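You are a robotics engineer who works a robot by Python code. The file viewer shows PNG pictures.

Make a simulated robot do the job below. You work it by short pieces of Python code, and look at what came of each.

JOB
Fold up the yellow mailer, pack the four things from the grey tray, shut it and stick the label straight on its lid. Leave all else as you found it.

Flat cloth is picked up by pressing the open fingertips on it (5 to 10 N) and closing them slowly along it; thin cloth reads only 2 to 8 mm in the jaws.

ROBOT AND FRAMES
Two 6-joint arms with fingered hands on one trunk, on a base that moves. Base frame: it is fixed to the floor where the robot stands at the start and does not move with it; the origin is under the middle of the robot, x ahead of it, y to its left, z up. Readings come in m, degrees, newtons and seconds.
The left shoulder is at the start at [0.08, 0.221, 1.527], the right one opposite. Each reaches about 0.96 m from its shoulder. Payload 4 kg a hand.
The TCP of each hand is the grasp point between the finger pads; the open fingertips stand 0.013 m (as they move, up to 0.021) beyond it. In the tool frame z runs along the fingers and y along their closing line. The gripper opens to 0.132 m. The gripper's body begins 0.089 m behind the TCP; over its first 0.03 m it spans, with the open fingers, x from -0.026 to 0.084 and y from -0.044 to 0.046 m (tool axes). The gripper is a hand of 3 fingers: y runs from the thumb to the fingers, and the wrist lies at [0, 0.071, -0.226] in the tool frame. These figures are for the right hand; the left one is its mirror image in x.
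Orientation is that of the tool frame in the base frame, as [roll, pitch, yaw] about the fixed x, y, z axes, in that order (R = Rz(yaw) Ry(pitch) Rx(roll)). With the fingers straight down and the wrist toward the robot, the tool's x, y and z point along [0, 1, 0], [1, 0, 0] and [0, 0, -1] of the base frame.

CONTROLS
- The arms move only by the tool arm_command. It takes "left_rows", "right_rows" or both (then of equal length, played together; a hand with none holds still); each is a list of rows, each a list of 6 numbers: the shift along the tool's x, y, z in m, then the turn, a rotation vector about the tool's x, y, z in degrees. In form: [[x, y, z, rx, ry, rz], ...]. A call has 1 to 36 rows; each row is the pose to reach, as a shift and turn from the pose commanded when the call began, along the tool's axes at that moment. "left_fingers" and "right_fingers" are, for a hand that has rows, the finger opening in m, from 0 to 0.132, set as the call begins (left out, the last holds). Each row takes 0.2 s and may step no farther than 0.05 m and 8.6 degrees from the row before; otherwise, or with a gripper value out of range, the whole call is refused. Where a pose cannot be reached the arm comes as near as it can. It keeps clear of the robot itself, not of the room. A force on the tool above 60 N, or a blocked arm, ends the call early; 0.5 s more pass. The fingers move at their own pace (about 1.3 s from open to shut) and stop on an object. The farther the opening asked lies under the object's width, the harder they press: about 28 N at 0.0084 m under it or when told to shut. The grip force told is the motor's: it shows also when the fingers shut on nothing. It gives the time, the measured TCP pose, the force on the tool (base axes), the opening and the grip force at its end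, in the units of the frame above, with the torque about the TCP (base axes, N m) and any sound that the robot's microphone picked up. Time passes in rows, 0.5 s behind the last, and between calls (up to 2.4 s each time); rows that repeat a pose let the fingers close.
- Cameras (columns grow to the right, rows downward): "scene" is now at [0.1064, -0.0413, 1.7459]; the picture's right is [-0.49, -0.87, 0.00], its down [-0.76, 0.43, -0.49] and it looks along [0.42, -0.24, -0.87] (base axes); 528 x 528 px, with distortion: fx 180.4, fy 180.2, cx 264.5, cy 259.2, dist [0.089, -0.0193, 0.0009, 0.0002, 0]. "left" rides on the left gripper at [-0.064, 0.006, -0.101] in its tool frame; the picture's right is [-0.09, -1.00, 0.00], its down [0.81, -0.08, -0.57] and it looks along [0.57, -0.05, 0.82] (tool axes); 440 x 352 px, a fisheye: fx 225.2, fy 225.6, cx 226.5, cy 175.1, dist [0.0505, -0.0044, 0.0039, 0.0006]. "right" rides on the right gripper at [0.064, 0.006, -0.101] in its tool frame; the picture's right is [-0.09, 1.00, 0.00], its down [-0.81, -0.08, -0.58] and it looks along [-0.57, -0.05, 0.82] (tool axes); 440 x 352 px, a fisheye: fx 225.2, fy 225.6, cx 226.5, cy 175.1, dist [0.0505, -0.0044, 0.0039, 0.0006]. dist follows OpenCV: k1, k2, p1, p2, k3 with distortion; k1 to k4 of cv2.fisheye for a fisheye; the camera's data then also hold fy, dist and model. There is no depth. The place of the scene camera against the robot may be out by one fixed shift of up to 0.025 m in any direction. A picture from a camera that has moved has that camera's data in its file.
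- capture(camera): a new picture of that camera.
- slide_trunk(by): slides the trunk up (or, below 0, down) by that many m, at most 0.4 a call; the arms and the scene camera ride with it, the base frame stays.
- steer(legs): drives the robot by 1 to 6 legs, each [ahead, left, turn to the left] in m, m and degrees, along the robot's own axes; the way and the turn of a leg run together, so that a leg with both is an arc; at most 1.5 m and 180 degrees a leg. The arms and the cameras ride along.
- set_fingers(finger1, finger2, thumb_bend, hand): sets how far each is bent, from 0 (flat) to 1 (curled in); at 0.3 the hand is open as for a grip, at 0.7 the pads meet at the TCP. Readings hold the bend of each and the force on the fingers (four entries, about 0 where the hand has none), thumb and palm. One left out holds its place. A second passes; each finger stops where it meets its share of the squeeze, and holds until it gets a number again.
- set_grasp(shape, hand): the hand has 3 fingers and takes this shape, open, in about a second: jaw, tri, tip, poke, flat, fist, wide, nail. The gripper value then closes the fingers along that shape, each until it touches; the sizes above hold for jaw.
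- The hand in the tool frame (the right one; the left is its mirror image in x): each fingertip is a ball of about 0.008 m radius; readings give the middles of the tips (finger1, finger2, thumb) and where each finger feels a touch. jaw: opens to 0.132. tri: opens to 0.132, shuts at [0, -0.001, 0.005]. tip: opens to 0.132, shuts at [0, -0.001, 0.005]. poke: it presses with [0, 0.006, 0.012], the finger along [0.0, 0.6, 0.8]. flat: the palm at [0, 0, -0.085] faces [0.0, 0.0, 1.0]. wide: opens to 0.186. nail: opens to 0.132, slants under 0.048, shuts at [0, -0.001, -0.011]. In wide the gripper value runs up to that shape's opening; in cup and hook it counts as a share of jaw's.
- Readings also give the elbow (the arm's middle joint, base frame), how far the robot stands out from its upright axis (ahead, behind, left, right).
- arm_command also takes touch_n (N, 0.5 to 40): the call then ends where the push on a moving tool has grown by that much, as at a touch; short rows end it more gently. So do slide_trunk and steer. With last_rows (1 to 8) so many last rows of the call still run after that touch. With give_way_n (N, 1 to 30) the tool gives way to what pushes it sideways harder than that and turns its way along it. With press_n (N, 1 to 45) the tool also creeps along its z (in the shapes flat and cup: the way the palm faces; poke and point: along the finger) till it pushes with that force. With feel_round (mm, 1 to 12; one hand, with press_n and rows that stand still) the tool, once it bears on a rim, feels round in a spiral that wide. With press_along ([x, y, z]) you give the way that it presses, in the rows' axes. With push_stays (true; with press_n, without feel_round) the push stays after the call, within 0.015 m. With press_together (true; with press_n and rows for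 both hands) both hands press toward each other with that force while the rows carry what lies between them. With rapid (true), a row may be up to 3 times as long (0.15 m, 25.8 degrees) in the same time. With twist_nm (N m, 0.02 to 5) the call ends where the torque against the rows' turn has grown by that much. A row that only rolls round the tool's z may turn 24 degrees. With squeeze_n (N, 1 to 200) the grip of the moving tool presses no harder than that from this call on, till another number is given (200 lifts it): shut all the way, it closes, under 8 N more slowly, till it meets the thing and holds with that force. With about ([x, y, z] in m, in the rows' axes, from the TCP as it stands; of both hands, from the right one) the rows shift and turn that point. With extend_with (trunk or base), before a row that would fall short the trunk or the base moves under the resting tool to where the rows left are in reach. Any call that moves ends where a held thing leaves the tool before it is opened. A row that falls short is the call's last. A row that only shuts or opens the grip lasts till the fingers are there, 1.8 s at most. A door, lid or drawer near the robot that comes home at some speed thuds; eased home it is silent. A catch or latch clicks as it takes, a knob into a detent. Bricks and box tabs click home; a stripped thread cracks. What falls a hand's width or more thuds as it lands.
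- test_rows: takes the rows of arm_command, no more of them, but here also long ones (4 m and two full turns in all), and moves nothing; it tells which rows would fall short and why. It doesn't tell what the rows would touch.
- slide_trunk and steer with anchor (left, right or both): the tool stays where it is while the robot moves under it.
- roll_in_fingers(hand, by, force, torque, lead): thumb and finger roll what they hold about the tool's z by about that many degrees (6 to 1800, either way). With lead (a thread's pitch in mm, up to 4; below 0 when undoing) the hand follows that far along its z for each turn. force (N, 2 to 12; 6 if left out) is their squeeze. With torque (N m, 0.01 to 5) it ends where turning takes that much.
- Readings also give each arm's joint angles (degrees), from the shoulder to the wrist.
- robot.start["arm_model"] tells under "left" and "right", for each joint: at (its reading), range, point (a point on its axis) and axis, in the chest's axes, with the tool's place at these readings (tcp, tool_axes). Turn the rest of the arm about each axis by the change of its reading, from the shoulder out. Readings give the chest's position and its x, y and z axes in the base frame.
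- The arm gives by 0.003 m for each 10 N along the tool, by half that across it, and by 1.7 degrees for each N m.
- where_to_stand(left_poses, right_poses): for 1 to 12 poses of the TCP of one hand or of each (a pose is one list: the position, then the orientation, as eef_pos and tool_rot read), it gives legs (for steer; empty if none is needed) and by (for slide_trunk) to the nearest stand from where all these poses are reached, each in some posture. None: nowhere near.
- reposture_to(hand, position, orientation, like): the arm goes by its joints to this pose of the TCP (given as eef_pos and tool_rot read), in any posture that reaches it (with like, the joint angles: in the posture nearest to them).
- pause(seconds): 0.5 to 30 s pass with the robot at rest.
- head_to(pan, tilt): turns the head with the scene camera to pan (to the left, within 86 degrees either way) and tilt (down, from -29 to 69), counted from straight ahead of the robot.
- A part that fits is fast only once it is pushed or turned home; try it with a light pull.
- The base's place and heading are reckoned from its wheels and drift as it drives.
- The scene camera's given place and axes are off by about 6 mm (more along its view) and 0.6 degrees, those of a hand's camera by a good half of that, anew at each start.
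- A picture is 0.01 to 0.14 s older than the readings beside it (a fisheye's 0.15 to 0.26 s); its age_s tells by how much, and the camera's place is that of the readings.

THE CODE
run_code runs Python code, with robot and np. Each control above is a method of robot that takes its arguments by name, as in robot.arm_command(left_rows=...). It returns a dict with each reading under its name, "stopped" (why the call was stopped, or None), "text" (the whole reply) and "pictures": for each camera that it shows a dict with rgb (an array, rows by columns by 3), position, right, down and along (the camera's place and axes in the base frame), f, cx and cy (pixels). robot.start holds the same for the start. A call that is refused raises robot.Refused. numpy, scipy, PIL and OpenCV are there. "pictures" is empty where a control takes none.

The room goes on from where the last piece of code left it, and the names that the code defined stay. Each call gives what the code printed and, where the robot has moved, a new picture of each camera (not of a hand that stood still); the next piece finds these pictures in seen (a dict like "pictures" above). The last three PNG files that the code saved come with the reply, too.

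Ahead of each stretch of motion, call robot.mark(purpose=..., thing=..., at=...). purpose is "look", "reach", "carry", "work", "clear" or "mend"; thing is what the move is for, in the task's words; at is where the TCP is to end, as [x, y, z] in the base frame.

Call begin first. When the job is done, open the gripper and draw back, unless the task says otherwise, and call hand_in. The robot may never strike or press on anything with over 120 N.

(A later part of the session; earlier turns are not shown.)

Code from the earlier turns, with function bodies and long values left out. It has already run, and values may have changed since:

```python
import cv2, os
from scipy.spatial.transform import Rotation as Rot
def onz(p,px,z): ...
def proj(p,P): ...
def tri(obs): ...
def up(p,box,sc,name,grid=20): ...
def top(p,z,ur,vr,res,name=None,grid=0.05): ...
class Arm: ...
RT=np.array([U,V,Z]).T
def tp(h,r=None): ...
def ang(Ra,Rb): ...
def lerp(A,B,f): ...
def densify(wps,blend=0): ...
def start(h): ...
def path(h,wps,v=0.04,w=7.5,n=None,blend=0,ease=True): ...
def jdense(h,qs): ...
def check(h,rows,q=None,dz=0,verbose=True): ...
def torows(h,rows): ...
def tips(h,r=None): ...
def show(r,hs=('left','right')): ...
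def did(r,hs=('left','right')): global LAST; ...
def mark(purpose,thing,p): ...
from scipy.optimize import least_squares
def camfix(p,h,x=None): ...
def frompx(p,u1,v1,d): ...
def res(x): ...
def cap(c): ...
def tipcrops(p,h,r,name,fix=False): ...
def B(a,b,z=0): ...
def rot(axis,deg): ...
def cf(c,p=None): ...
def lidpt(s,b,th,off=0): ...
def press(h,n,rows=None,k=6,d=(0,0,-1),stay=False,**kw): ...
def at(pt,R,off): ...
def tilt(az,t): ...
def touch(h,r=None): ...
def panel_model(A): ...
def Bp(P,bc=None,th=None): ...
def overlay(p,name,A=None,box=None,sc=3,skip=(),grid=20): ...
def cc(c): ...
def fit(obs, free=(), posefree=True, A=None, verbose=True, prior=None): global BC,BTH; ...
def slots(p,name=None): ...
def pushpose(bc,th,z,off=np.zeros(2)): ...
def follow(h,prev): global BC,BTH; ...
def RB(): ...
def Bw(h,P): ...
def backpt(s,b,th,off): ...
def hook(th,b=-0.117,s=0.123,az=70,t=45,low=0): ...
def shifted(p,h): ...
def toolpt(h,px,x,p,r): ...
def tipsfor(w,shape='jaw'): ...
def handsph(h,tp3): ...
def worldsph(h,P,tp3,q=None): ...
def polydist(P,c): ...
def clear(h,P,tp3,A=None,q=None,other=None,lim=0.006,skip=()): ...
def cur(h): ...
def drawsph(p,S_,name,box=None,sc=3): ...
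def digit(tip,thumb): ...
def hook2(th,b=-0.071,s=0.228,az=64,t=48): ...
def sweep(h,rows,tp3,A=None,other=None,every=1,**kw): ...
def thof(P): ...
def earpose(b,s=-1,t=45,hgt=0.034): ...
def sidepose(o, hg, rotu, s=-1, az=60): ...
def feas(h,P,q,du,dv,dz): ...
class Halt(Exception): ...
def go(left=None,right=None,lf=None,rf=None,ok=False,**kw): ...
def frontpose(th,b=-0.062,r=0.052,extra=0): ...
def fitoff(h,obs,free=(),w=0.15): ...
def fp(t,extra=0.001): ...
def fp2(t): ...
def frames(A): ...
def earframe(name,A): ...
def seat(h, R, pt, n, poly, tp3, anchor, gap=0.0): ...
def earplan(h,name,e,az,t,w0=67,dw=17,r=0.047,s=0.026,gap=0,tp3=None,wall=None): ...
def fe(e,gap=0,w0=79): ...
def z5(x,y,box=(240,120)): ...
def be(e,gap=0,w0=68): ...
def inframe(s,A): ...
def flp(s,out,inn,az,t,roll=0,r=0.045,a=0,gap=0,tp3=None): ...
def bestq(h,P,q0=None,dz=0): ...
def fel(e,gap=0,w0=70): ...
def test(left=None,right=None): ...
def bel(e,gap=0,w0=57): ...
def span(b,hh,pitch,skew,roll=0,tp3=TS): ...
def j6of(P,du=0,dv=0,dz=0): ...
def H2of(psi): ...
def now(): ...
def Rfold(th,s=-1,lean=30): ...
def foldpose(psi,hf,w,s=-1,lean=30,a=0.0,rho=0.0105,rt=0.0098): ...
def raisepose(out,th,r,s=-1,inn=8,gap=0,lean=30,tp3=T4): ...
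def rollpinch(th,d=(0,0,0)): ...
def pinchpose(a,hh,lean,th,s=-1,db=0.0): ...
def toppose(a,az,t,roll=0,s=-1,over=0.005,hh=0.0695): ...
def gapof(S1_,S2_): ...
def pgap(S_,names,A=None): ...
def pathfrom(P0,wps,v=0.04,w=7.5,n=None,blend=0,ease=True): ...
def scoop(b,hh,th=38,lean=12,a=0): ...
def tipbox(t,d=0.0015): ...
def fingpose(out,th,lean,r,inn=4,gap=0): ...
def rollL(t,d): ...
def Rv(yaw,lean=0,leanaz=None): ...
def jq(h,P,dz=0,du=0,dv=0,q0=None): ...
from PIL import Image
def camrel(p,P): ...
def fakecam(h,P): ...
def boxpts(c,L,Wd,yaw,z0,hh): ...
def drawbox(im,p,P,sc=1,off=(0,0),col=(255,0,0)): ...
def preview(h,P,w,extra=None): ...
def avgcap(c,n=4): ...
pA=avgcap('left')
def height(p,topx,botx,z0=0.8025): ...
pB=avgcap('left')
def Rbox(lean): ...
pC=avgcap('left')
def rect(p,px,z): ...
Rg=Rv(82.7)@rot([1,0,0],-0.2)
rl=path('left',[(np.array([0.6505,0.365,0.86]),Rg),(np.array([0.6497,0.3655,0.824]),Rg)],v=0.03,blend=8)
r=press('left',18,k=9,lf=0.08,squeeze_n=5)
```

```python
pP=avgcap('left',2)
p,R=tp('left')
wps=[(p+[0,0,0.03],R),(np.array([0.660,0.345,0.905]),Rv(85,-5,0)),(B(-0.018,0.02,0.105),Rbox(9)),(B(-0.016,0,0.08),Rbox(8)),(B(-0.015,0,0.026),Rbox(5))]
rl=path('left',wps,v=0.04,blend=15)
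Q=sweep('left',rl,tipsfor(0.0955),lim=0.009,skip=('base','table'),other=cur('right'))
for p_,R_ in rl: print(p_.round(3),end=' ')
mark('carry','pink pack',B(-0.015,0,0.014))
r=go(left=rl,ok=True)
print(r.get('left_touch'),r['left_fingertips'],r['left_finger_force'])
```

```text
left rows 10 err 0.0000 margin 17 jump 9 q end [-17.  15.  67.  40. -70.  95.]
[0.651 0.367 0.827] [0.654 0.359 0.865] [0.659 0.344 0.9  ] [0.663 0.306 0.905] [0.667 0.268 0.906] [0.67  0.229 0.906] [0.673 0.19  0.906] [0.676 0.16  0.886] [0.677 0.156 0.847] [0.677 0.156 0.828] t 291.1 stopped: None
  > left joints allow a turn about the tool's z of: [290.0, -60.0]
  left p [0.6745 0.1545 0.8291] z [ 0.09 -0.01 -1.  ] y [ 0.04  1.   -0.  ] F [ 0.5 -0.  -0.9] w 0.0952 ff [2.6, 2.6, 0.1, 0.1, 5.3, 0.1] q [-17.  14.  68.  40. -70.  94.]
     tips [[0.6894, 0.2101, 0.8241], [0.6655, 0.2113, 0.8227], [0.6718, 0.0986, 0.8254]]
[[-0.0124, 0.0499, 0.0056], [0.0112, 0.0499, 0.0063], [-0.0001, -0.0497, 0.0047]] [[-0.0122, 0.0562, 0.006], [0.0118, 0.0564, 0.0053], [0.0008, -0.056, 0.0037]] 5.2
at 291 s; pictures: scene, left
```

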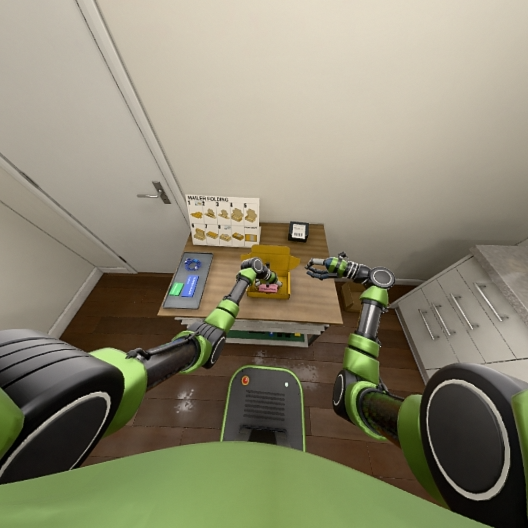

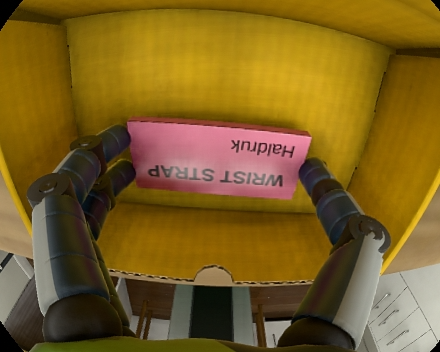

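```python
p,R=tp('left')
r=go(left=path('left',[(B(-0.016,0,0.010),Rbox(3.5))],v=0.006,ease=False),touch_n=1.5,ok=True)
print(r.get('left_touch'))
cb=(onz(pA,[(129.3,66.2),(84.6,70.6),(120.4,183)],0.8125)@RT).round(4); print(cb)
cb2=(onz(pB,[(296,106),(208.4,90)],0.8125)@RT).round(4); print(cb2)
```

```text
t 292.4 stopped: stopped in row 3 (left hand): the force on the tool changed by as much as was asked; the commanded pose now lies on the row's line, as far along as the tool got
  > left joints allow a turn about the tool's z of: [290.0, -60.0]
  > stopped in row 3 (left hand): the force on the tool changed by as much as was asked; the commanded pose now lies on the row's line, as far along as the tool got
  left p [0.6756 0.1567 0.8184] z [ 0.07  0.   -1.  ] y [0.04 1.   0.01] F [-0.8 -0.6  1.1] w 0.0951 ff [2.5, 3.6, 0.0, 0.0, 5.3, 0.0] q [-17.  16.  65.  40. -69.  94.]
     tips [[0.6905, 0.2124, 0.8136], [0.6666, 0.2136, 0.8126], [0.6734, 0.1008, 0.8142]]
[[-0.0123, 0.0502, 0.0059], [0.0132, 0.0526, 0.0071], [-0.0004, -0.0506, 0.0049]]
[[0.7389 0.5529 0.8125]
 [0.7404 0.6102 0.8125]
 [0.6152 0.5525 0.8125]]
[[0.6164 0.5516 0.8125]
 [0.6163 0.6086 0.8125]]
at 292 s; pictures: scene, left
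```

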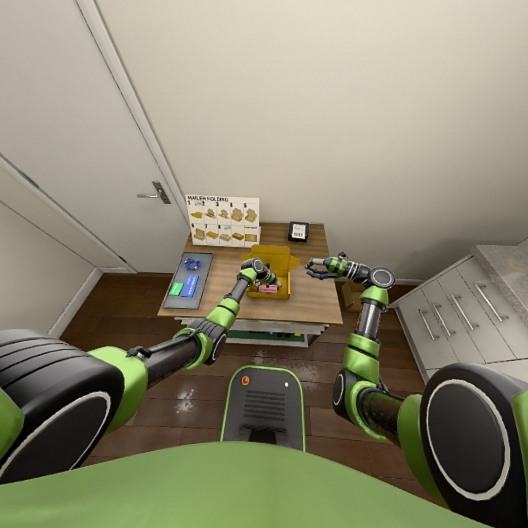

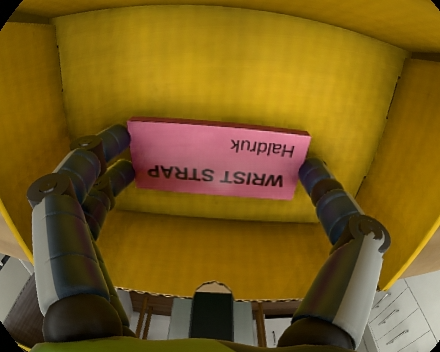

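```python
p,R=tp('left')
PHb=(np.array([0.678,0.581,0.845]),Rv(180))
wps=[(B(-0.018,0,0.075),Rbox(6)),(B(-0.022,0.02,0.108),Rbox(8)),(np.array([0.668,0.36,0.915]),Rv(125,-4,0)),(np.array([0.676,0.55,0.885]),Rv(172)),PHb]
rl=[(p,R)]+path('left',wps,v=0.045,w=8,blend=15)
Q=sweep('left',rl,tipsfor(0.14),lim=0.008,skip=('base','table'),other=cur('right')); print(Q[::3].round()); test(left=rl)
mark('reach','blue pack (screen glass)',[0.678,0.581,0.817])
```

```text
left rows 16 err 0.0000 margin 28 jump 11 q end [ 30.  10.  78.  22. -53. 144.]
[[-17.  16.  65.  40. -69.  94.]
 [-13.   8.  90.  37. -80. 103.]
 [  1.   3.  97.  36. -78. 112.]
 [ 14.   2.  96.  33. -73. 122.]
 [ 23.   5.  91.  27. -65. 135.]
 [ 30.  10.  78.  22. -53. 144.]]
every row is in reach
left fingertips at the last pose, as now bent (base frame): [[0.785, 0.348, 0.836], [0.777, 0.325, 0.836], [0.887, 0.299, 0.837]]
at 292 s; pictures: scene
```

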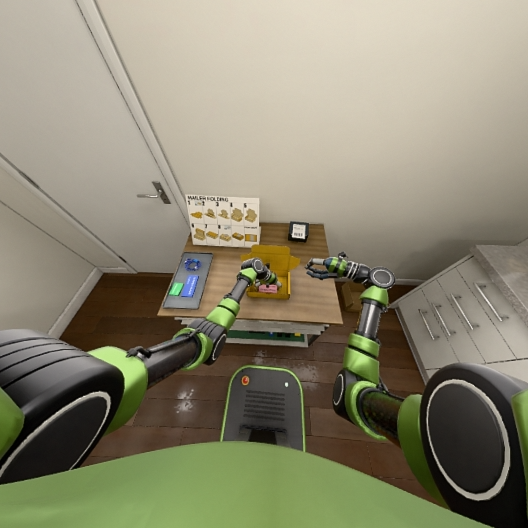

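```python
r=go(left=rl,lf=0.139)
print(r['left_fingertips'])
```

```text
t 297.3 stopped: None
  > left joints allow a turn about the tool's z of: [330.0, -20.0]
  left p [0.677  0.583  0.8402] z [ 0. -0. -1.] y [-1.  0. -0.] F [-0.1  0.2 -0.5] w 0.1414 ff [0.0, 0.0, 0.0, 0.0, 0.0, 0.0] q [ 30.  10.  76.  23. -52. 143.]
     tips [[0.5997, 0.5946, 0.8376], [0.5997, 0.5711, 0.8372], [0.7555, 0.5824, 0.8379]]
[[-0.0113, 0.0773, 0.0024], [0.0122, 0.0772, 0.0029], [0.0004, -0.0785, 0.0024]]
at 297 s; pictures: scene, left
```

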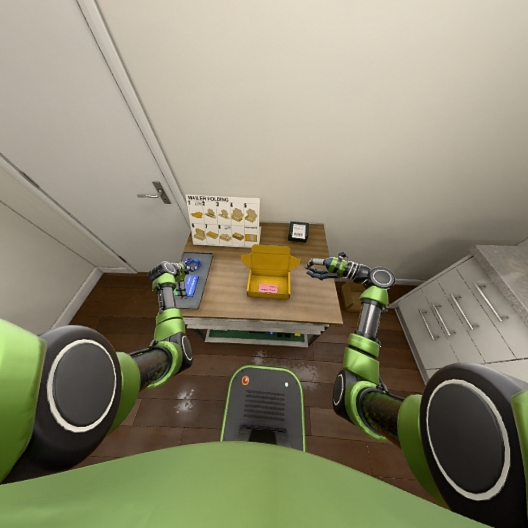

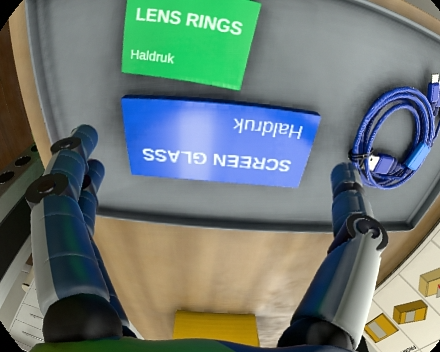

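```python
pD=avgcap('left')
up(pD,(90,0,370,220),4.2,'d1.png',grid=10)
def topv(p,z,ur,vr,res,name,h='left'):
    im=top(p,z,ur,vr,res,None,grid=0.01)
    for t in tips(h): cv2.circle(im,(int((vr[1]-t[1])/res),int((ur[1]-t[0])/res)),int(0.008/res),(255,255,0),1)
    Image.fromarray(im).save(name)
topv(pD,0.8125,(0.58,0.80),(0.50,0.70),0.00022,'d2.png')
```

```text
at 297 s; pictures: d1.png, d2.png
```

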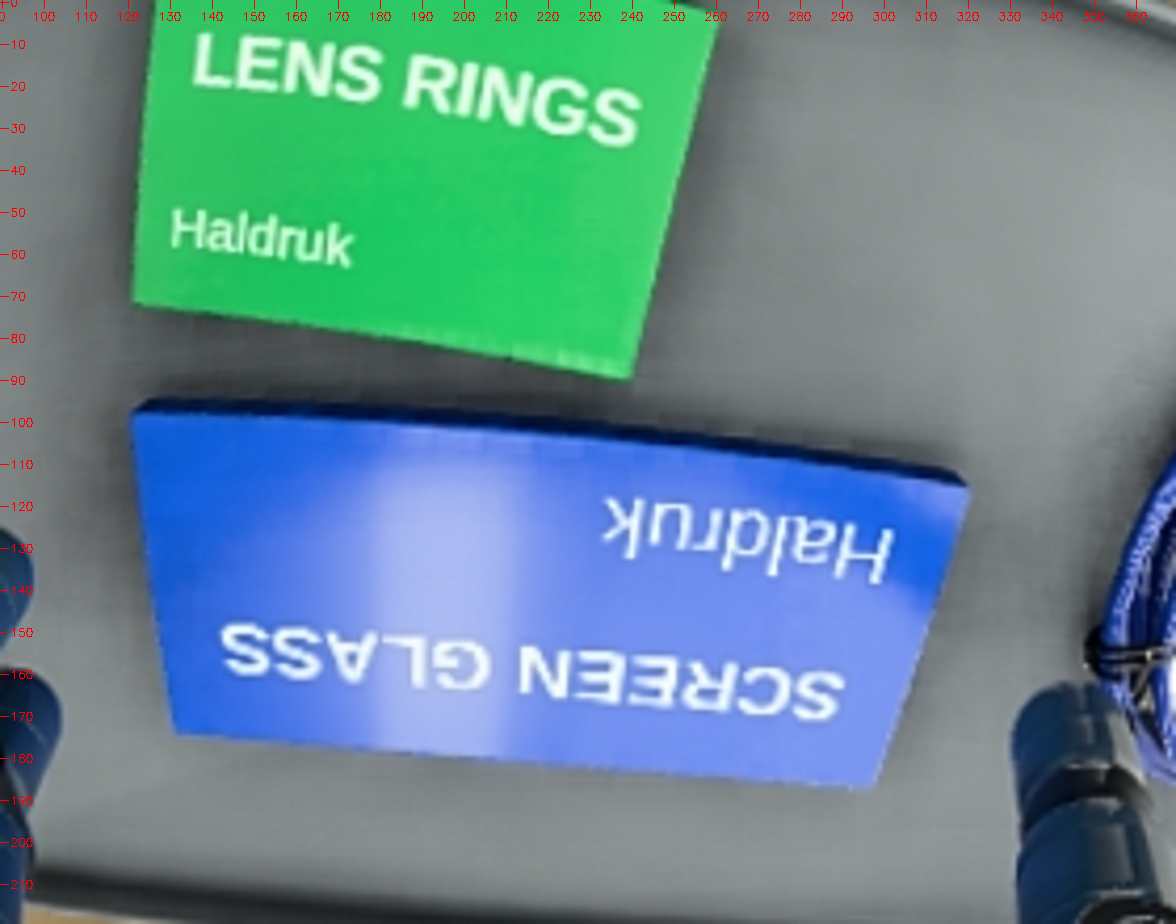

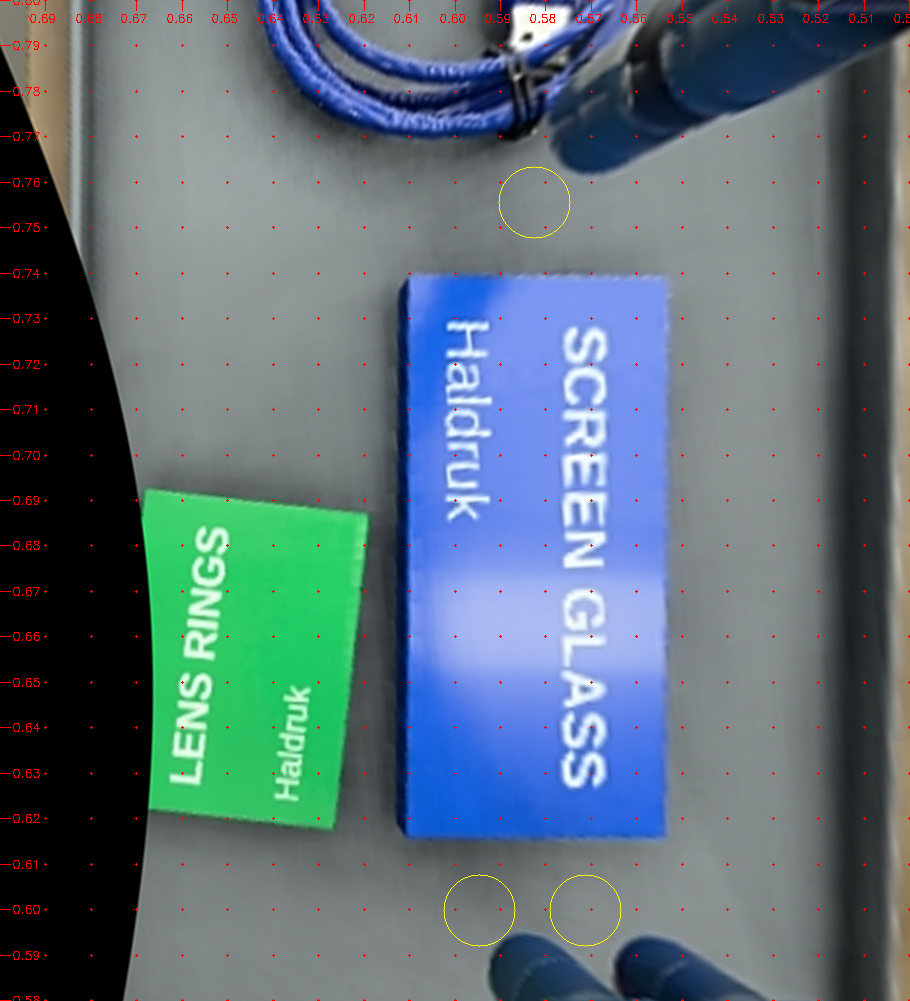

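```python
print(height(pD,(320.2,115.8),(317,112),0.8045),height(pD,(120.7,98.2),(124.5,94.2),0.8045))
Rg=Rv(180)
r=go(left=path('left',[(np.array([0.6778,0.5815,0.810]),Rg)],v=0.008,ease=False),lf=0.136,touch_n=2.0,ok=True)
print(r.get('left_touch'),r['left_fingertips'])
```

```text
(array([0.7401, 0.6098, 0.8045]), np.float64(0.0064), np.float64(0.39)) (array([0.6151, 0.6107, 0.8045]), np.float64(0.007), np.float64(0.99))
t 299.3 stopped: stopped in row 4 (left hand): the force on the tool changed by as much as was asked; the commanded pose now lies on the row's line, as far along as the tool got
  > left joints allow a turn about the tool's z of: [120.0, -20.0]
  > stopped in row 4 (left hand): the force on the tool changed by as much as was asked; the commanded pose now lies on the row's line, as far along as the tool got
  left p [0.6791 0.5803 0.8155] z [-0.   -0.01 -1.  ] y [-1.  0.  0.] F [-1.2 -0.8  1.4] w 0.1372 ff [0.4, 0.4, 0.0, 0.1, 0.5, 0.0] q [ 30.  11.  71.  24. -48. 141.]
     tips [[0.6031, 0.5927, 0.8118], [0.6029, 0.5685, 0.8115], [0.756, 0.5796, 0.812]]
[[-0.0116, 0.0761, 0.0108], [0.0109, 0.0763, 0.0118], [0.0003, -0.0773, 0.011]] [[-0.0123, 0.076, 0.0039], [0.0119, 0.0762, 0.0043], [0.0005, -0.0769, 0.0032]]
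at 299 s; pictures: scene, left
```

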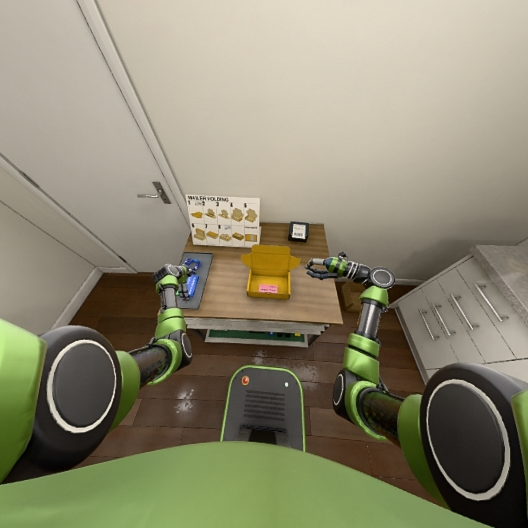

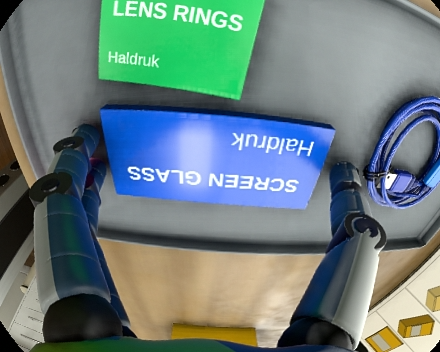

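```python
r=press('left',18,k=9,lf=0.105,squeeze_n=5)
print(r['left_touch'],r['left_fingertips'],r['left_finger_force'])
```

```text
t 301.8 stopped: None
  > left joints allow a turn about the tool's z of: [110.0, -20.0]
  left p [0.6796 0.5805 0.8155] z [-0. -0. -1.] y [-1.  0.  0.] F [-2.1 -1.2 18.3] w 0.1158 ff [7.0, 6.5, 0.0, 0.0, 10.2, 0.1] q [ 30.  12.  70.  24. -48. 141.]
     tips [[0.6097, 0.5921, 0.8115], [0.6089, 0.5682, 0.8117], [0.7491, 0.5803, 0.8122]]
[[-0.0117, 0.0728, 0.0093], [0.0107, 0.0718, 0.0085], [-0.0016, -0.0702, 0.0082]] [[-0.0115, 0.0699, 0.0042], [0.0124, 0.0707, 0.0041], [0.0, -0.0695, 0.0031]] 5.1
at 302 s; pictures: scene, left
```

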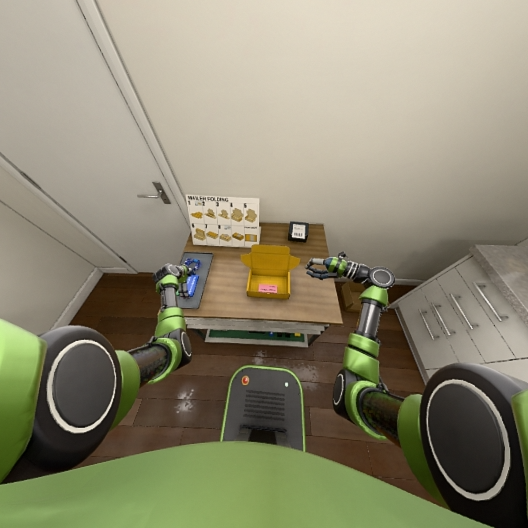

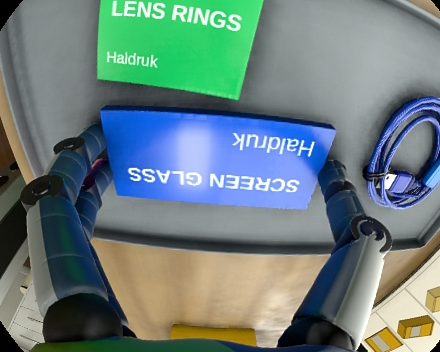

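```python
p,R=tp('left')
mark('carry','blue pack (screen glass)',B(-0.015,0,0.022))
r=go(left=[(p+[0,0,z],R) for z in (0.004,0.018)],ok=True)
print(r.get('left_touch'),r['left_fingertips'],r['left_finger_force'])
```

```text
t 302.9 stopped: None
  > left joints allow a turn about the tool's z of: [330.0, -20.0]
  left p [0.6772 0.58   0.8297] z [-0.   -0.01 -1.  ] y [-1. -0.  0.] F [-0.1 -0.  -1.1] w 0.1154 ff [3.5, 3.4, 0.0, 0.0, 6.9, 0.0] q [ 30.  10.  74.  23. -50. 143.]
     tips [[0.6092, 0.5915, 0.8244], [0.609, 0.5675, 0.8262], [0.7467, 0.5803, 0.8265]]
[[-0.0114, 0.0615, 0.0034], [0.0121, 0.0622, 0.0027], [0.0004, -0.0621, 0.0034]] [[-0.0117, 0.068, 0.0053], [0.0123, 0.0682, 0.0037], [0.0, -0.0695, 0.0031]] 4.4
at 303 s; pictures: scene, left
```

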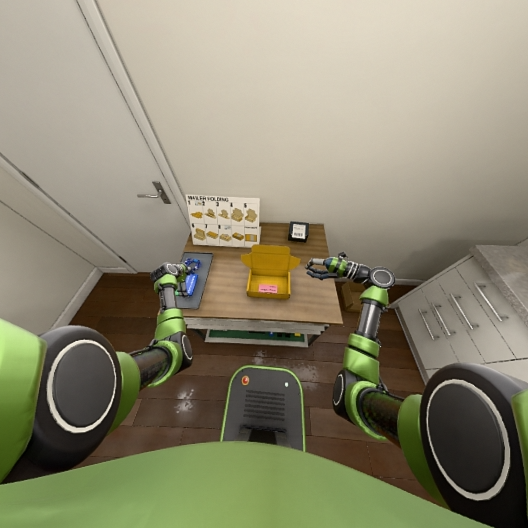

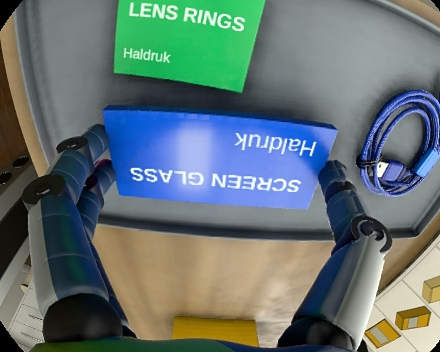

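```python
wps=[(np.array([0.674,0.52,0.862]),Rv(158)),(np.array([0.668,0.39,0.905]),Rv(118,-5,0)),(B(-0.021,0.09,0.110),Rbox(9)@rot([0,0,1],-3)),(B(-0.017,0.005,0.108),Rbox(9)),(B(-0.016,0,0.08),Rbox(8)),(B(-0.015,0,0.034),Rbox(5))]
rl=path('left',wps,v=0.04,w=8,blend=15)
Q=sweep('left',rl,tipsfor(0.12),lim=0.009,skip=('base','table'),other=cur('right'))
for p_,R_ in rl: print(p_.round(3),round(np.degrees(np.arctan2(R_[1,1],R_[0,1]))),end=' ')
r=go(left=rl)
print(r.get('left_touch'),r['left_fingertips'],r['left_finger_force'])
```

```text
left rows 17 err 0.0000 margin 31 jump 9 q end [-17.  15.  69.  39. -71.  96.]
[0.677 0.57  0.835] 176 [0.676 0.549 0.846] 169 [0.674 0.528 0.857] 161 [0.673 0.505 0.867] 154 [0.672 0.481 0.875] 146 [0.671 0.456 0.883] 138 [0.67  0.432 0.891] 131 [0.669 0.407 0.899] 123 [0.669 0.377 0.905] 116 [0.67  0.339 0.907] 108 [0.672 0.301 0.909] 101 [0.674 0.263 0.911] 94 [0.675 0.225 0.912] 90 [0.675 0.187 0.911] 89 [0.676 0.158 0.893] 88 [0.676 0.156 0.855] 88 [0.677 0.156 0.836] 88 t 306.9 stopped: None
  > left joints allow a turn about the tool's z of: [290.0, -60.0]
  left p [0.6775 0.1552 0.8363] z [ 0.09  0.   -1.  ] y [0.04 1.   0.01] F [-1.3 -0.5  0.3] w 0.1177 ff [3.3, 3.3, 0.0, 0.0, 6.6, 0.0] q [-17.  14.  70.  39. -71.  96.]
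     tips [[0.6916, 0.2239, 0.8339], [0.6693, 0.224, 0.8318], [0.6746, 0.0868, 0.832]]
[[-0.0118, 0.0633, 0.0041], [0.0124, 0.0631, 0.0035], [0.0001, -0.0618, 0.0036]] [[-0.011, 0.0692, 0.0038], [0.0114, 0.0684, 0.0038], [0.0006, -0.0685, 0.0039]] 5.2
at 307 s; pictures: scene, left
```

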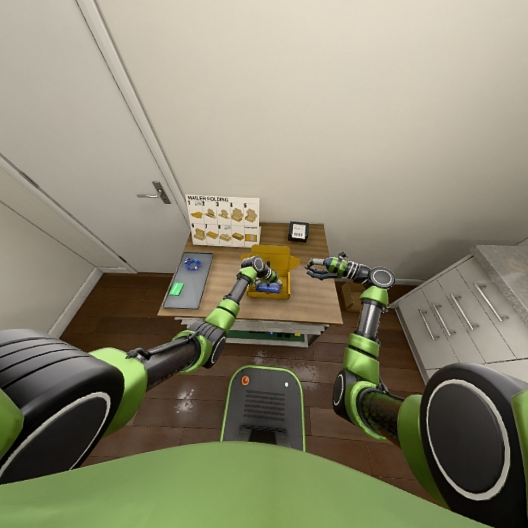

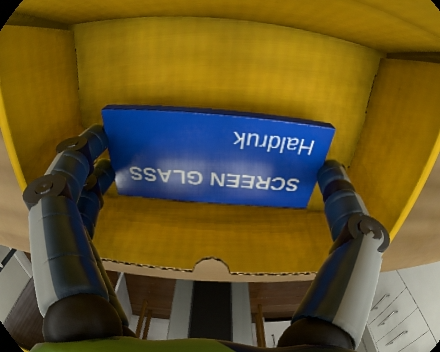

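```python
r=go(left=path('left',[(B(-0.016,0,0.017),Rbox(3.5))],v=0.006,ease=False),touch_n=1.5,ok=True)
g=np.vstack([onz(pD,[(121,71.5),(240,89.7),(260.5,2.5)],0.8145),onz(pB,[(109.2,68.5),(183,83.2)],0.8145),onz(pA,[(71.2,115.9),(40.6,114.4)],0.8145)])@RT
print(g.round(4))
print(RT.T@tri([(pD,(121,71.5)),(pB,(183,83.2))])[0],RT.T@tri([(pD,(240,89.7)),(pA,(71.2,115.9))])[0])
```

```text
t 308.4 stopped: stopped in row 3 (left hand): the force on the tool changed by as much as was asked; the commanded pose now lies on the row's line, as far along as the tool got
  > left joints allow a turn about the tool's z of: [290.0, -60.0]
  > stopped in row 3 (left hand): the force on the tool changed by as much as was asked; the commanded pose now lies on the row's line, as far along as the tool got
  left p [0.6766 0.1546 0.8223] z [ 0.06 -0.01 -1.  ] y [ 0.04  1.   -0.01] F [ 0.9 -0.4  0.7] w 0.1178 ff [3.3, 3.2, 0.1, 0.1, 6.6, 0.1] q [-16.  16.  66.  40. -70.  94.]
     tips [[0.6905, 0.2233, 0.8187], [0.6681, 0.2234, 0.8173], [0.6736, 0.0862, 0.8188]]
[[0.6185 0.6273 0.8145]
 [0.6871 0.6198 0.8145]
 [0.692  0.6681 0.8145]
 [0.6244 0.6729 0.8145]
 [0.6189 0.6244 0.8145]
 [0.6864 0.6181 0.8145]
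 [0.6922 0.667  0.8145]]
[0.6171 0.6258 0.8095] [0.6871 0.6194 0.8128]
at 308 s; pictures: scene, left
```

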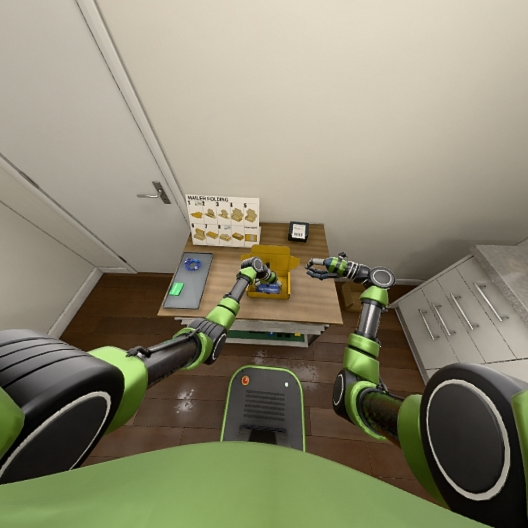

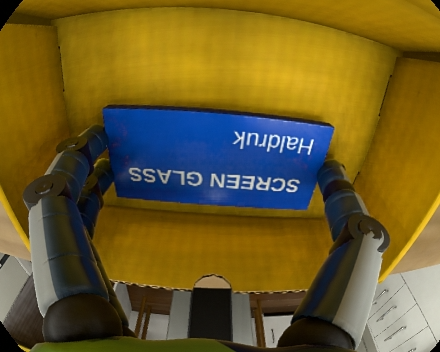

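```python
p,R=tp('left')
PHg=(np.array([0.6553,0.6455,0.85]),Rv(173.8))
wps=[(B(-0.018,0,0.075),Rbox(6)),(B(-0.022,0.02,0.108),Rbox(8)),(np.array([0.664,0.38,0.915]),Rv(122,-4,0)),(np.array([0.656,0.61,0.885]),Rv(168)),PHg]
rl=[(p,R)]+path('left',wps,v=0.045,w=8,blend=15)
Q=sweep('left',rl,tipsfor(0.135),lim=0.008,skip=('base','table'),other=cur('right'))
mark('reach','green pack (lens rings)',[0.655,0.646,0.817])
r=go(left=rl,lf=0.133)
```

```text
left rows 16 err 0.0000 margin 34 jump 11 q end [ 39.  13.  74.  31. -60. 127.]
t 313.9 stopped: None
  > left joints allow a turn about the tool's z of: [310.0, -30.0]
  left p [0.6572 0.6467 0.8504] z [ 0.01  0.01 -1.  ] y [-0.99  0.11 -0.01] F [0.8 0.8 0.5] w 0.1343 ff [0.1, 0.0, 0.0, 0.0, 0.0, 0.1] q [ 39.  13.  74.  31. -59. 127.]
     tips [[0.5837, 0.667, 0.8448], [0.5813, 0.6431, 0.845], [0.7326, 0.6381, 0.8468]]
at 314 s; pictures: scene, left
```

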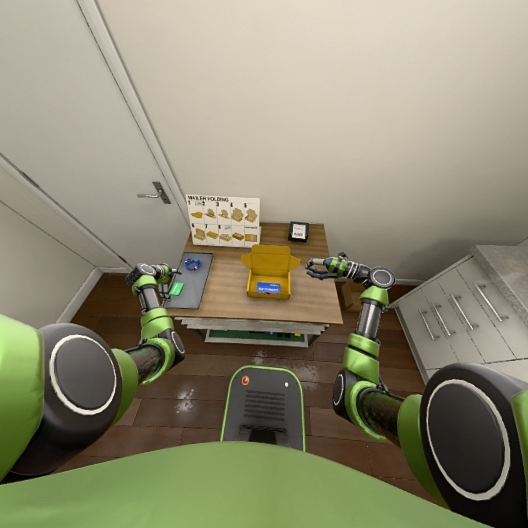

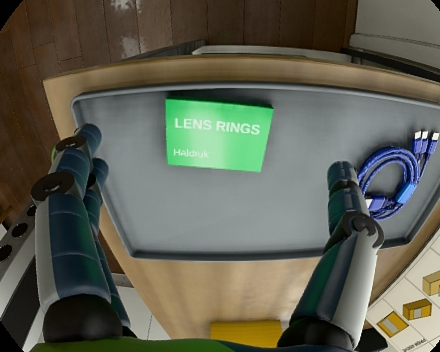

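```python
pE=avgcap('left')
topv(pE,0.8135,(0.58,0.88),(0.52,0.72),0.00028,'e2.png')
Image.fromarray(cc('scene')['rgb']).crop((150,230,320,320)).resize((1190,630),Image.LANCZOS).save('e1.png')
```

```text
at 314 s; pictures: e2.png, e1.png
```

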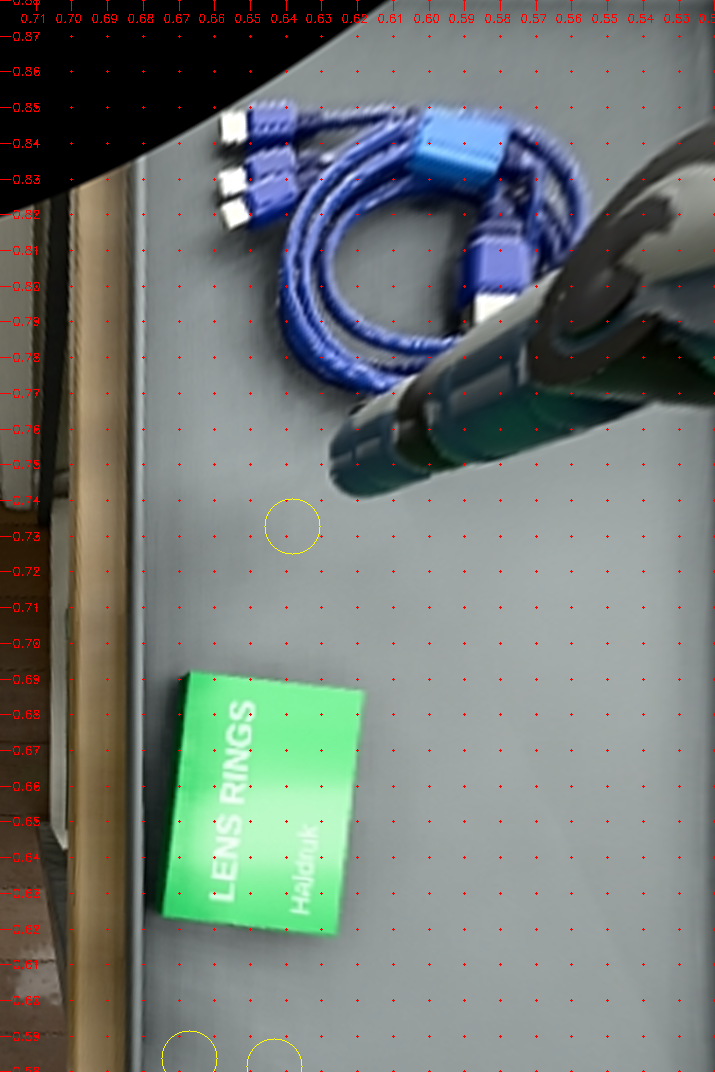

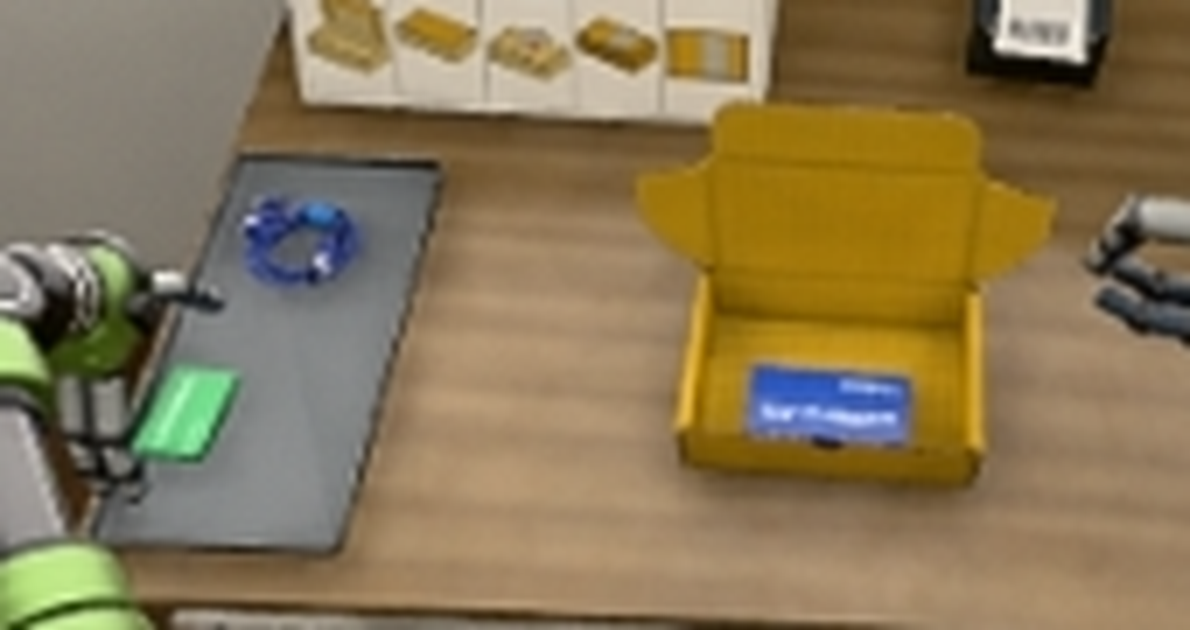

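```python
Rg=Rv(173.8)@rot([1,0,0],-0.2)
r=go(left=path('left',[(np.array([0.6545,0.6445,0.811]),Rg)],v=0.008,ease=False),lf=0.085,touch_n=2.0,ok=True)
print(r.get('left_touch'))
assert abs(tp('left')[0][2]-0.8175)<0.003
r=press('left',16,k=7,lf=0.05,squeeze_n=5)
print(r['left_touch'],r['left_fingertips'],r['left_finger_force'])
p,R=tp('left')
mark('carry','green pack (lens rings)',B(-0.015,0.035,0.03))
r=go(left=[(p+[0,0,z],R) for z in (0.004,0.018)],ok=True)
print(r.get('left_touch'),r['left_fingertips'],r['left_finger_force'])
```

```text
t 316.2 stopped: stopped in row 5 (left hand): the force on the tool changed by as much as was asked; the commanded pose now lies on the row's line, as far along as the tool got
  > left joints allow a turn about the tool's z of: [100.0, -30.0]
  > stopped in row 5 (left hand): the force on the tool changed by as much as was asked; the commanded pose now lies on the row's line, as far along as the tool got
  left p [0.6539 0.6443 0.8176] z [-0. -0. -1.] y [-0.99  0.11  0.  ] F [-0.3 -1.2  0.6] w 0.0846 ff [0.6, 0.0, 0.0, 0.1, 0.0, 0.1] q [ 39.  14.  67.  33. -55. 124.]
     tips [[0.6051, 0.6618, 0.8134], [0.6033, 0.6379, 0.8133], [0.7045, 0.6388, 0.8132]]
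[[-0.0136, 0.0534, 0.0139], None, None]
t 318.7 stopped: None
  > left joints allow a turn about the tool's z of: [90.0, -30.0]
  left p [0.6538 0.6454 0.8181] z [-0.01 -0.   -1.  ] y [-0.99  0.11  0.01] F [-2.5 -3.4 16.7] w 0.0659 ff [5.5, 8.4, 0.0, 0.1, 9.7, 0.1] q [ 39.  14.  66.  33. -54. 124.]
     tips [[0.6125, 0.662, 0.8136], [0.6099, 0.6378, 0.8135], [0.6941, 0.6412, 0.8147]]
[[-0.0117, 0.0408, 0.0113], [0.0112, 0.0422, 0.0117], [0.0, -0.0405, 0.0104]] [[-0.0122, 0.0428, 0.0047], [0.0122, 0.0428, 0.0048], [-0.0001, -0.0405, 0.0032]] 5.2
t 319.7 stopped: None
  > left joints allow a turn about the tool's z of: [120.0, -30.0]
  left p [0.6544 0.6455 0.8327] z [-0. -0. -1.] y [-0.99  0.11  0.  ] F [0.5 1.3 0.2] w 0.0658 ff [2.2, 2.2, 0.1, 0.1, 4.3, 0.0] q [ 39.  13.  71.  32. -57. 126.]
     tips [[0.6145, 0.662, 0.8277], [0.6117, 0.6374, 0.8289], [0.6955, 0.6409, 0.8289]]
[[-0.0108, 0.0349, 0.0051], [0.012, 0.0352, 0.0058], [0.0, -0.0352, 0.006]] [[-0.0121, 0.0414, 0.0051], [0.0126, 0.0416, 0.004], [0.0001, -0.0414, 0.0037]] 4.9
at 320 s; pictures: scene, left
```

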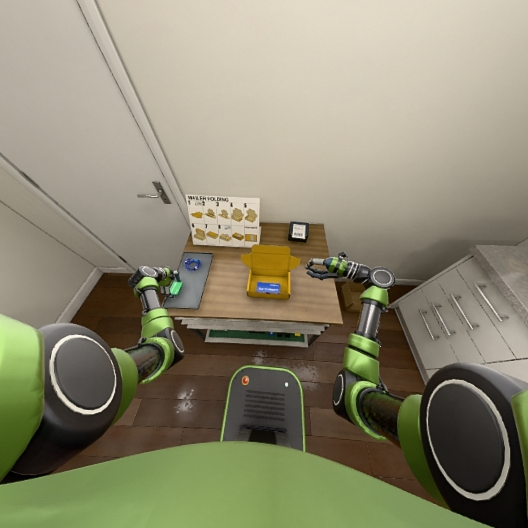

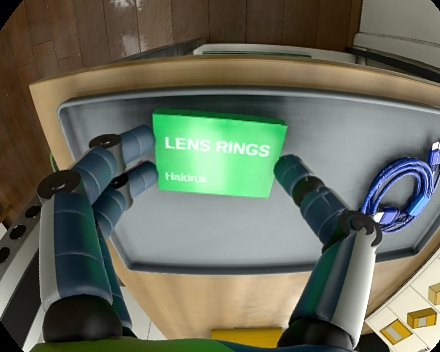

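```python
rl=[(np.array(p_),Rv(y_)) for p_,y_ in [((0.656,0.626,0.835),167),((0.659,0.581,0.836),153),((0.662,0.538,0.836),140),((0.664,0.513,0.833),132),((0.664,0.509,0.827),130),((0.664,0.509,0.824),130),((0.664,0.509,0.8225),130),((0.664,0.509,0.8215),130),((0.664,0.509,0.821),130)]]
check('left',rl)
r=go(left=rl,rapid=True,squeeze_n=3.5,ok=True)
print(r.get('left_touch'),r['left_fingertips'],r['left_finger_force'])
```

```text
left rows 9 err 0.0000 margin 39 jump 9 q end [ 27.  11.  72.  40. -75.  97.]
t 321.7 stopped: None
  > left joints allow a turn about the tool's z of: [280.0, -60.0]
  left p [0.6628 0.5076 0.8211] z [-0. -0. -1.] y [-0.65  0.76 -0.  ] F [-0.  -0.2  1.3] w 0.066 ff [1.2, 1.6, 0.1, 0.0, 2.8, 0.0] q [ 27.  10.  72.  40. -75.  97.]
     tips [[0.6451, 0.547, 0.8159], [0.6276, 0.531, 0.816], [0.6895, 0.476, 0.8175]]
[[-0.0124, 0.0356, 0.0055], [0.0104, 0.0352, 0.0064], [-0.0001, -0.0355, 0.0035]] [[-0.0121, 0.0414, 0.0051], [0.0116, 0.0406, 0.0051], [0.0001, -0.0414, 0.0037]] 3.3
at 322 s; pictures: scene, left
```

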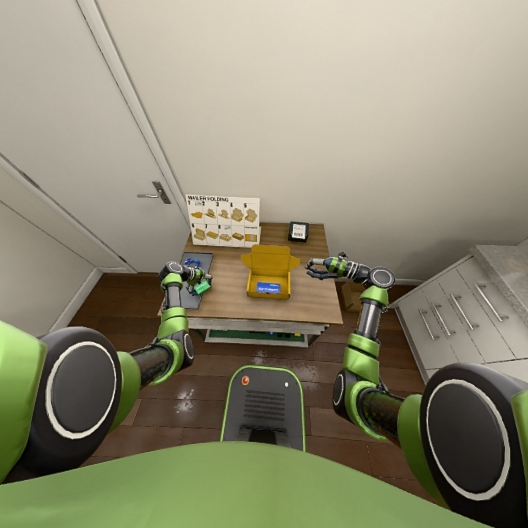

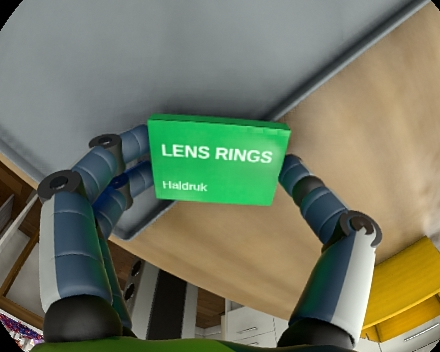

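```python
pF=avgcap('left')
up(pF,(120,95,320,220),6,'f1.png',grid=10)
```

```text
at 322 s; pictures: f1.png
```

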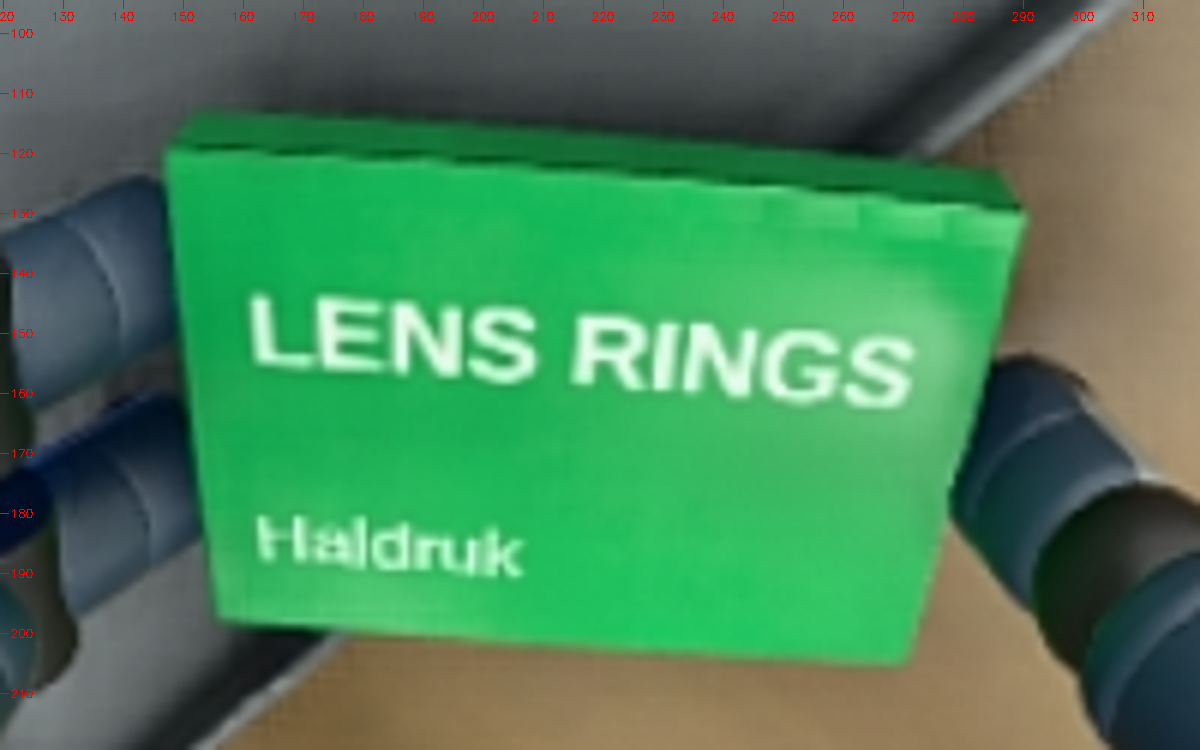

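```python
def pnp_tool(p,h,P,px,L,Wd):
    M=np.array([[-Wd/2,L/2,0],[-Wd/2,-L/2,0],[Wd/2,-L/2,0],[Wd/2,L/2,0]])
    def pts(x): return M@Rot.from_rotvec(x[3:]).as_matrix().T+x[:3]
    f=lambda x:(proj(p,(P[0]+pts(x)@P[1].T)@RT.T)-np.array(px)).ravel()
    o=least_squares(f,np.zeros(6)); print(pts(o.x).round(4).tolist(),o.fun.round(1))
pnp_tool(pF,'left',tp('left'),[(146.8,119.8),(290.5,129.8),(270.5,205),(155.5,197.5)],0.069,0.0485)
pnp_tool(pF,'left',tp('left'),[(153.5,115),(287,124.5),(271,196.5),(158,190.5)],0.069,0.0485)
```

```text
[[-0.0271, 0.0356, -0.0042], [-0.0277, -0.0333, -0.0037], [0.0208, -0.0337, -0.0037], [0.0214, 0.0353, -0.0042]] [ 0.  -0.2 -0.2  0.3  0.4 -0.2 -0.2  0.1]
[[-0.0269, 0.0347, 0.0034], [-0.0272, -0.0343, 0.0052], [0.0213, -0.0345, 0.0043], [0.0216, 0.0345, 0.0025]] [-0.4 -0.4  0.5 -0.3 -1.2  0.3  1.1  0.4]
at 322 s; pictures: none, as the robot has not moved
```

```python
p,R=tp('left')
for b in (0.03,0.035,0.04):
    print(b,clear('left',(B(-0.015,b,0.030),Rbox(4)),tipsfor(0.08),lim=0.01,skip=('base','table')))
bg=0.034
wps=[(p+[0,0,0.02],R),(np.array([0.666,0.38,0.903]),Rv(106,-5,0)),(B(-0.021,0.11,0.110),Rbox(9)),(B(-0.017,bg+0.003,0.106),Rbox(9)),(B(-0.015,bg,0.08),Rbox(8)),(B(-0.013,bg,0.042),Rbox(5))]
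rl=path('left',wps,v=0.04,w=8,blend=15)
Q=sweep('left',rl,tipsfor(0.068),lim=0.007,skip=('base','table'),other=cur('right'))
```

```text
0.03 {'f1m-fearL': 5, 'f2m-fearL': 7, 'f1m-outL': 7, 'f2m-outL': 7, 'f1m-inL': 4, 'f2m-inL': 4}
0.035 {'f2m-bearL': 7, 'f1m-fearL': 0, 'f2m-fearL': 2, 'f1m-outL': 2, 'f2m-outL': 2, 'f1m-inL': -1, 'f1t-inL': 10, 'f2m-inL': -1, 'f2t-inL': 10}
0.04 {'f2m-bearL': 4, 'f2t-bearL': 8, 'f1m-fearL': -5, 'f1t-fearL': 6, 'f2m-fearL': -3, 'f2t-fearL': 6, 'f1m-outL': -3, 'f1t-outL': 8, 'f2m-outL': -3, 'f2t-outL': 8, 'f1m-inL': -6, 'f1t-inL': 5, 'f1p-inL': 9, 'f2m-inL': -6, 'f2t-inL': 5}
left rows 12 err 0.0000 margin 27 jump 9 q end [-13.  13.  73.  39. -75.  94.]
    11 {'f1m-fearL': 6, 'f1m-inL': 4, 'f2m-inL': 5}
at 322 s; pictures: none, as the robot has not moved
```

```python
bg=0.0
wps=[(p+[0,0,0.02],R),(np.array([0.666,0.38,0.903]),Rv(106,-5,0)),(B(-0.021,0.10,0.110),Rbox(9)),(B(-0.017,bg+0.005,0.106),Rbox(9)),(B(-0.014,bg,0.08),Rbox(8)),(B(-0.012,bg,0.042),Rbox(5))]
rl=path('left',wps,v=0.04,w=8,blend=15)
Q=sweep('left',rl,tipsfor(0.068),lim=0.007,skip=('base','table'),other=cur('right'))
mark('carry','green pack (lens rings)',B(-0.012,0,0.032))
r=go(left=rl,squeeze_n=4)
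print(r.get('left_touch'))
r=go(left=path('left',[(B(-0.012,bg,0.024),Rbox(4))],v=0.006,ease=False),touch_n=1.5,ok=True)
print(r.get('left_touch'))
```

```text
left rows 12 err 0.0000 margin 27 jump 10 q end [-17.  15.  71.  39. -72.  97.]
t 325.7 stopped: None
  > left joints allow a turn about the tool's z of: [290.0, -60.0]
  left p [0.6791 0.1541 0.8439] z [ 0.09  0.   -1.  ] y [0.04 1.   0.01] F [ 0.1 -0.1 -0.4] w 0.0642 ff [1.9, 1.8, 0.0, 0.1, 3.7, 0.0] q [-17.  14.  71.  38. -72.  96.]
     tips [[0.6933, 0.1943, 0.8398], [0.6693, 0.1956, 0.8372], [0.6781, 0.1145, 0.8398]]
[[-0.0122, 0.0349, 0.0045], [0.0112, 0.0335, 0.0064], [-0.0001, -0.0352, 0.0033]]
t 327.0 stopped: stopped in row 3 (left hand): the force on the tool changed by as much as was asked; the commanded pose now lies on the row's line, as far along as the tool got
  > left joints allow a turn about the tool's z of: [290.0, -60.0]
  > stopped in row 3 (left hand): the force on the tool changed by as much as was asked; the commanded pose now lies on the row's line, as far along as the tool got
  left p [0.6781 0.1555 0.835 ] z [ 0.08  0.   -1.  ] y [0.04 1.   0.01] F [ 0.1 -0.5  0.4] w 0.0641 ff [1.8, 2.7, 0.0, 0.0, 3.7, 0.1] q [-17.  15.  69.  39. -71.  96.]
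     tips [[0.6922, 0.1957, 0.8306], [0.668, 0.1966, 0.8289], [0.6771, 0.1158, 0.831]]
[[-0.0116, 0.033, 0.0042], [0.0127, 0.0359, 0.0086], [0.0002, -0.0349, 0.0042]]
at 327 s; pictures: scene, left
```

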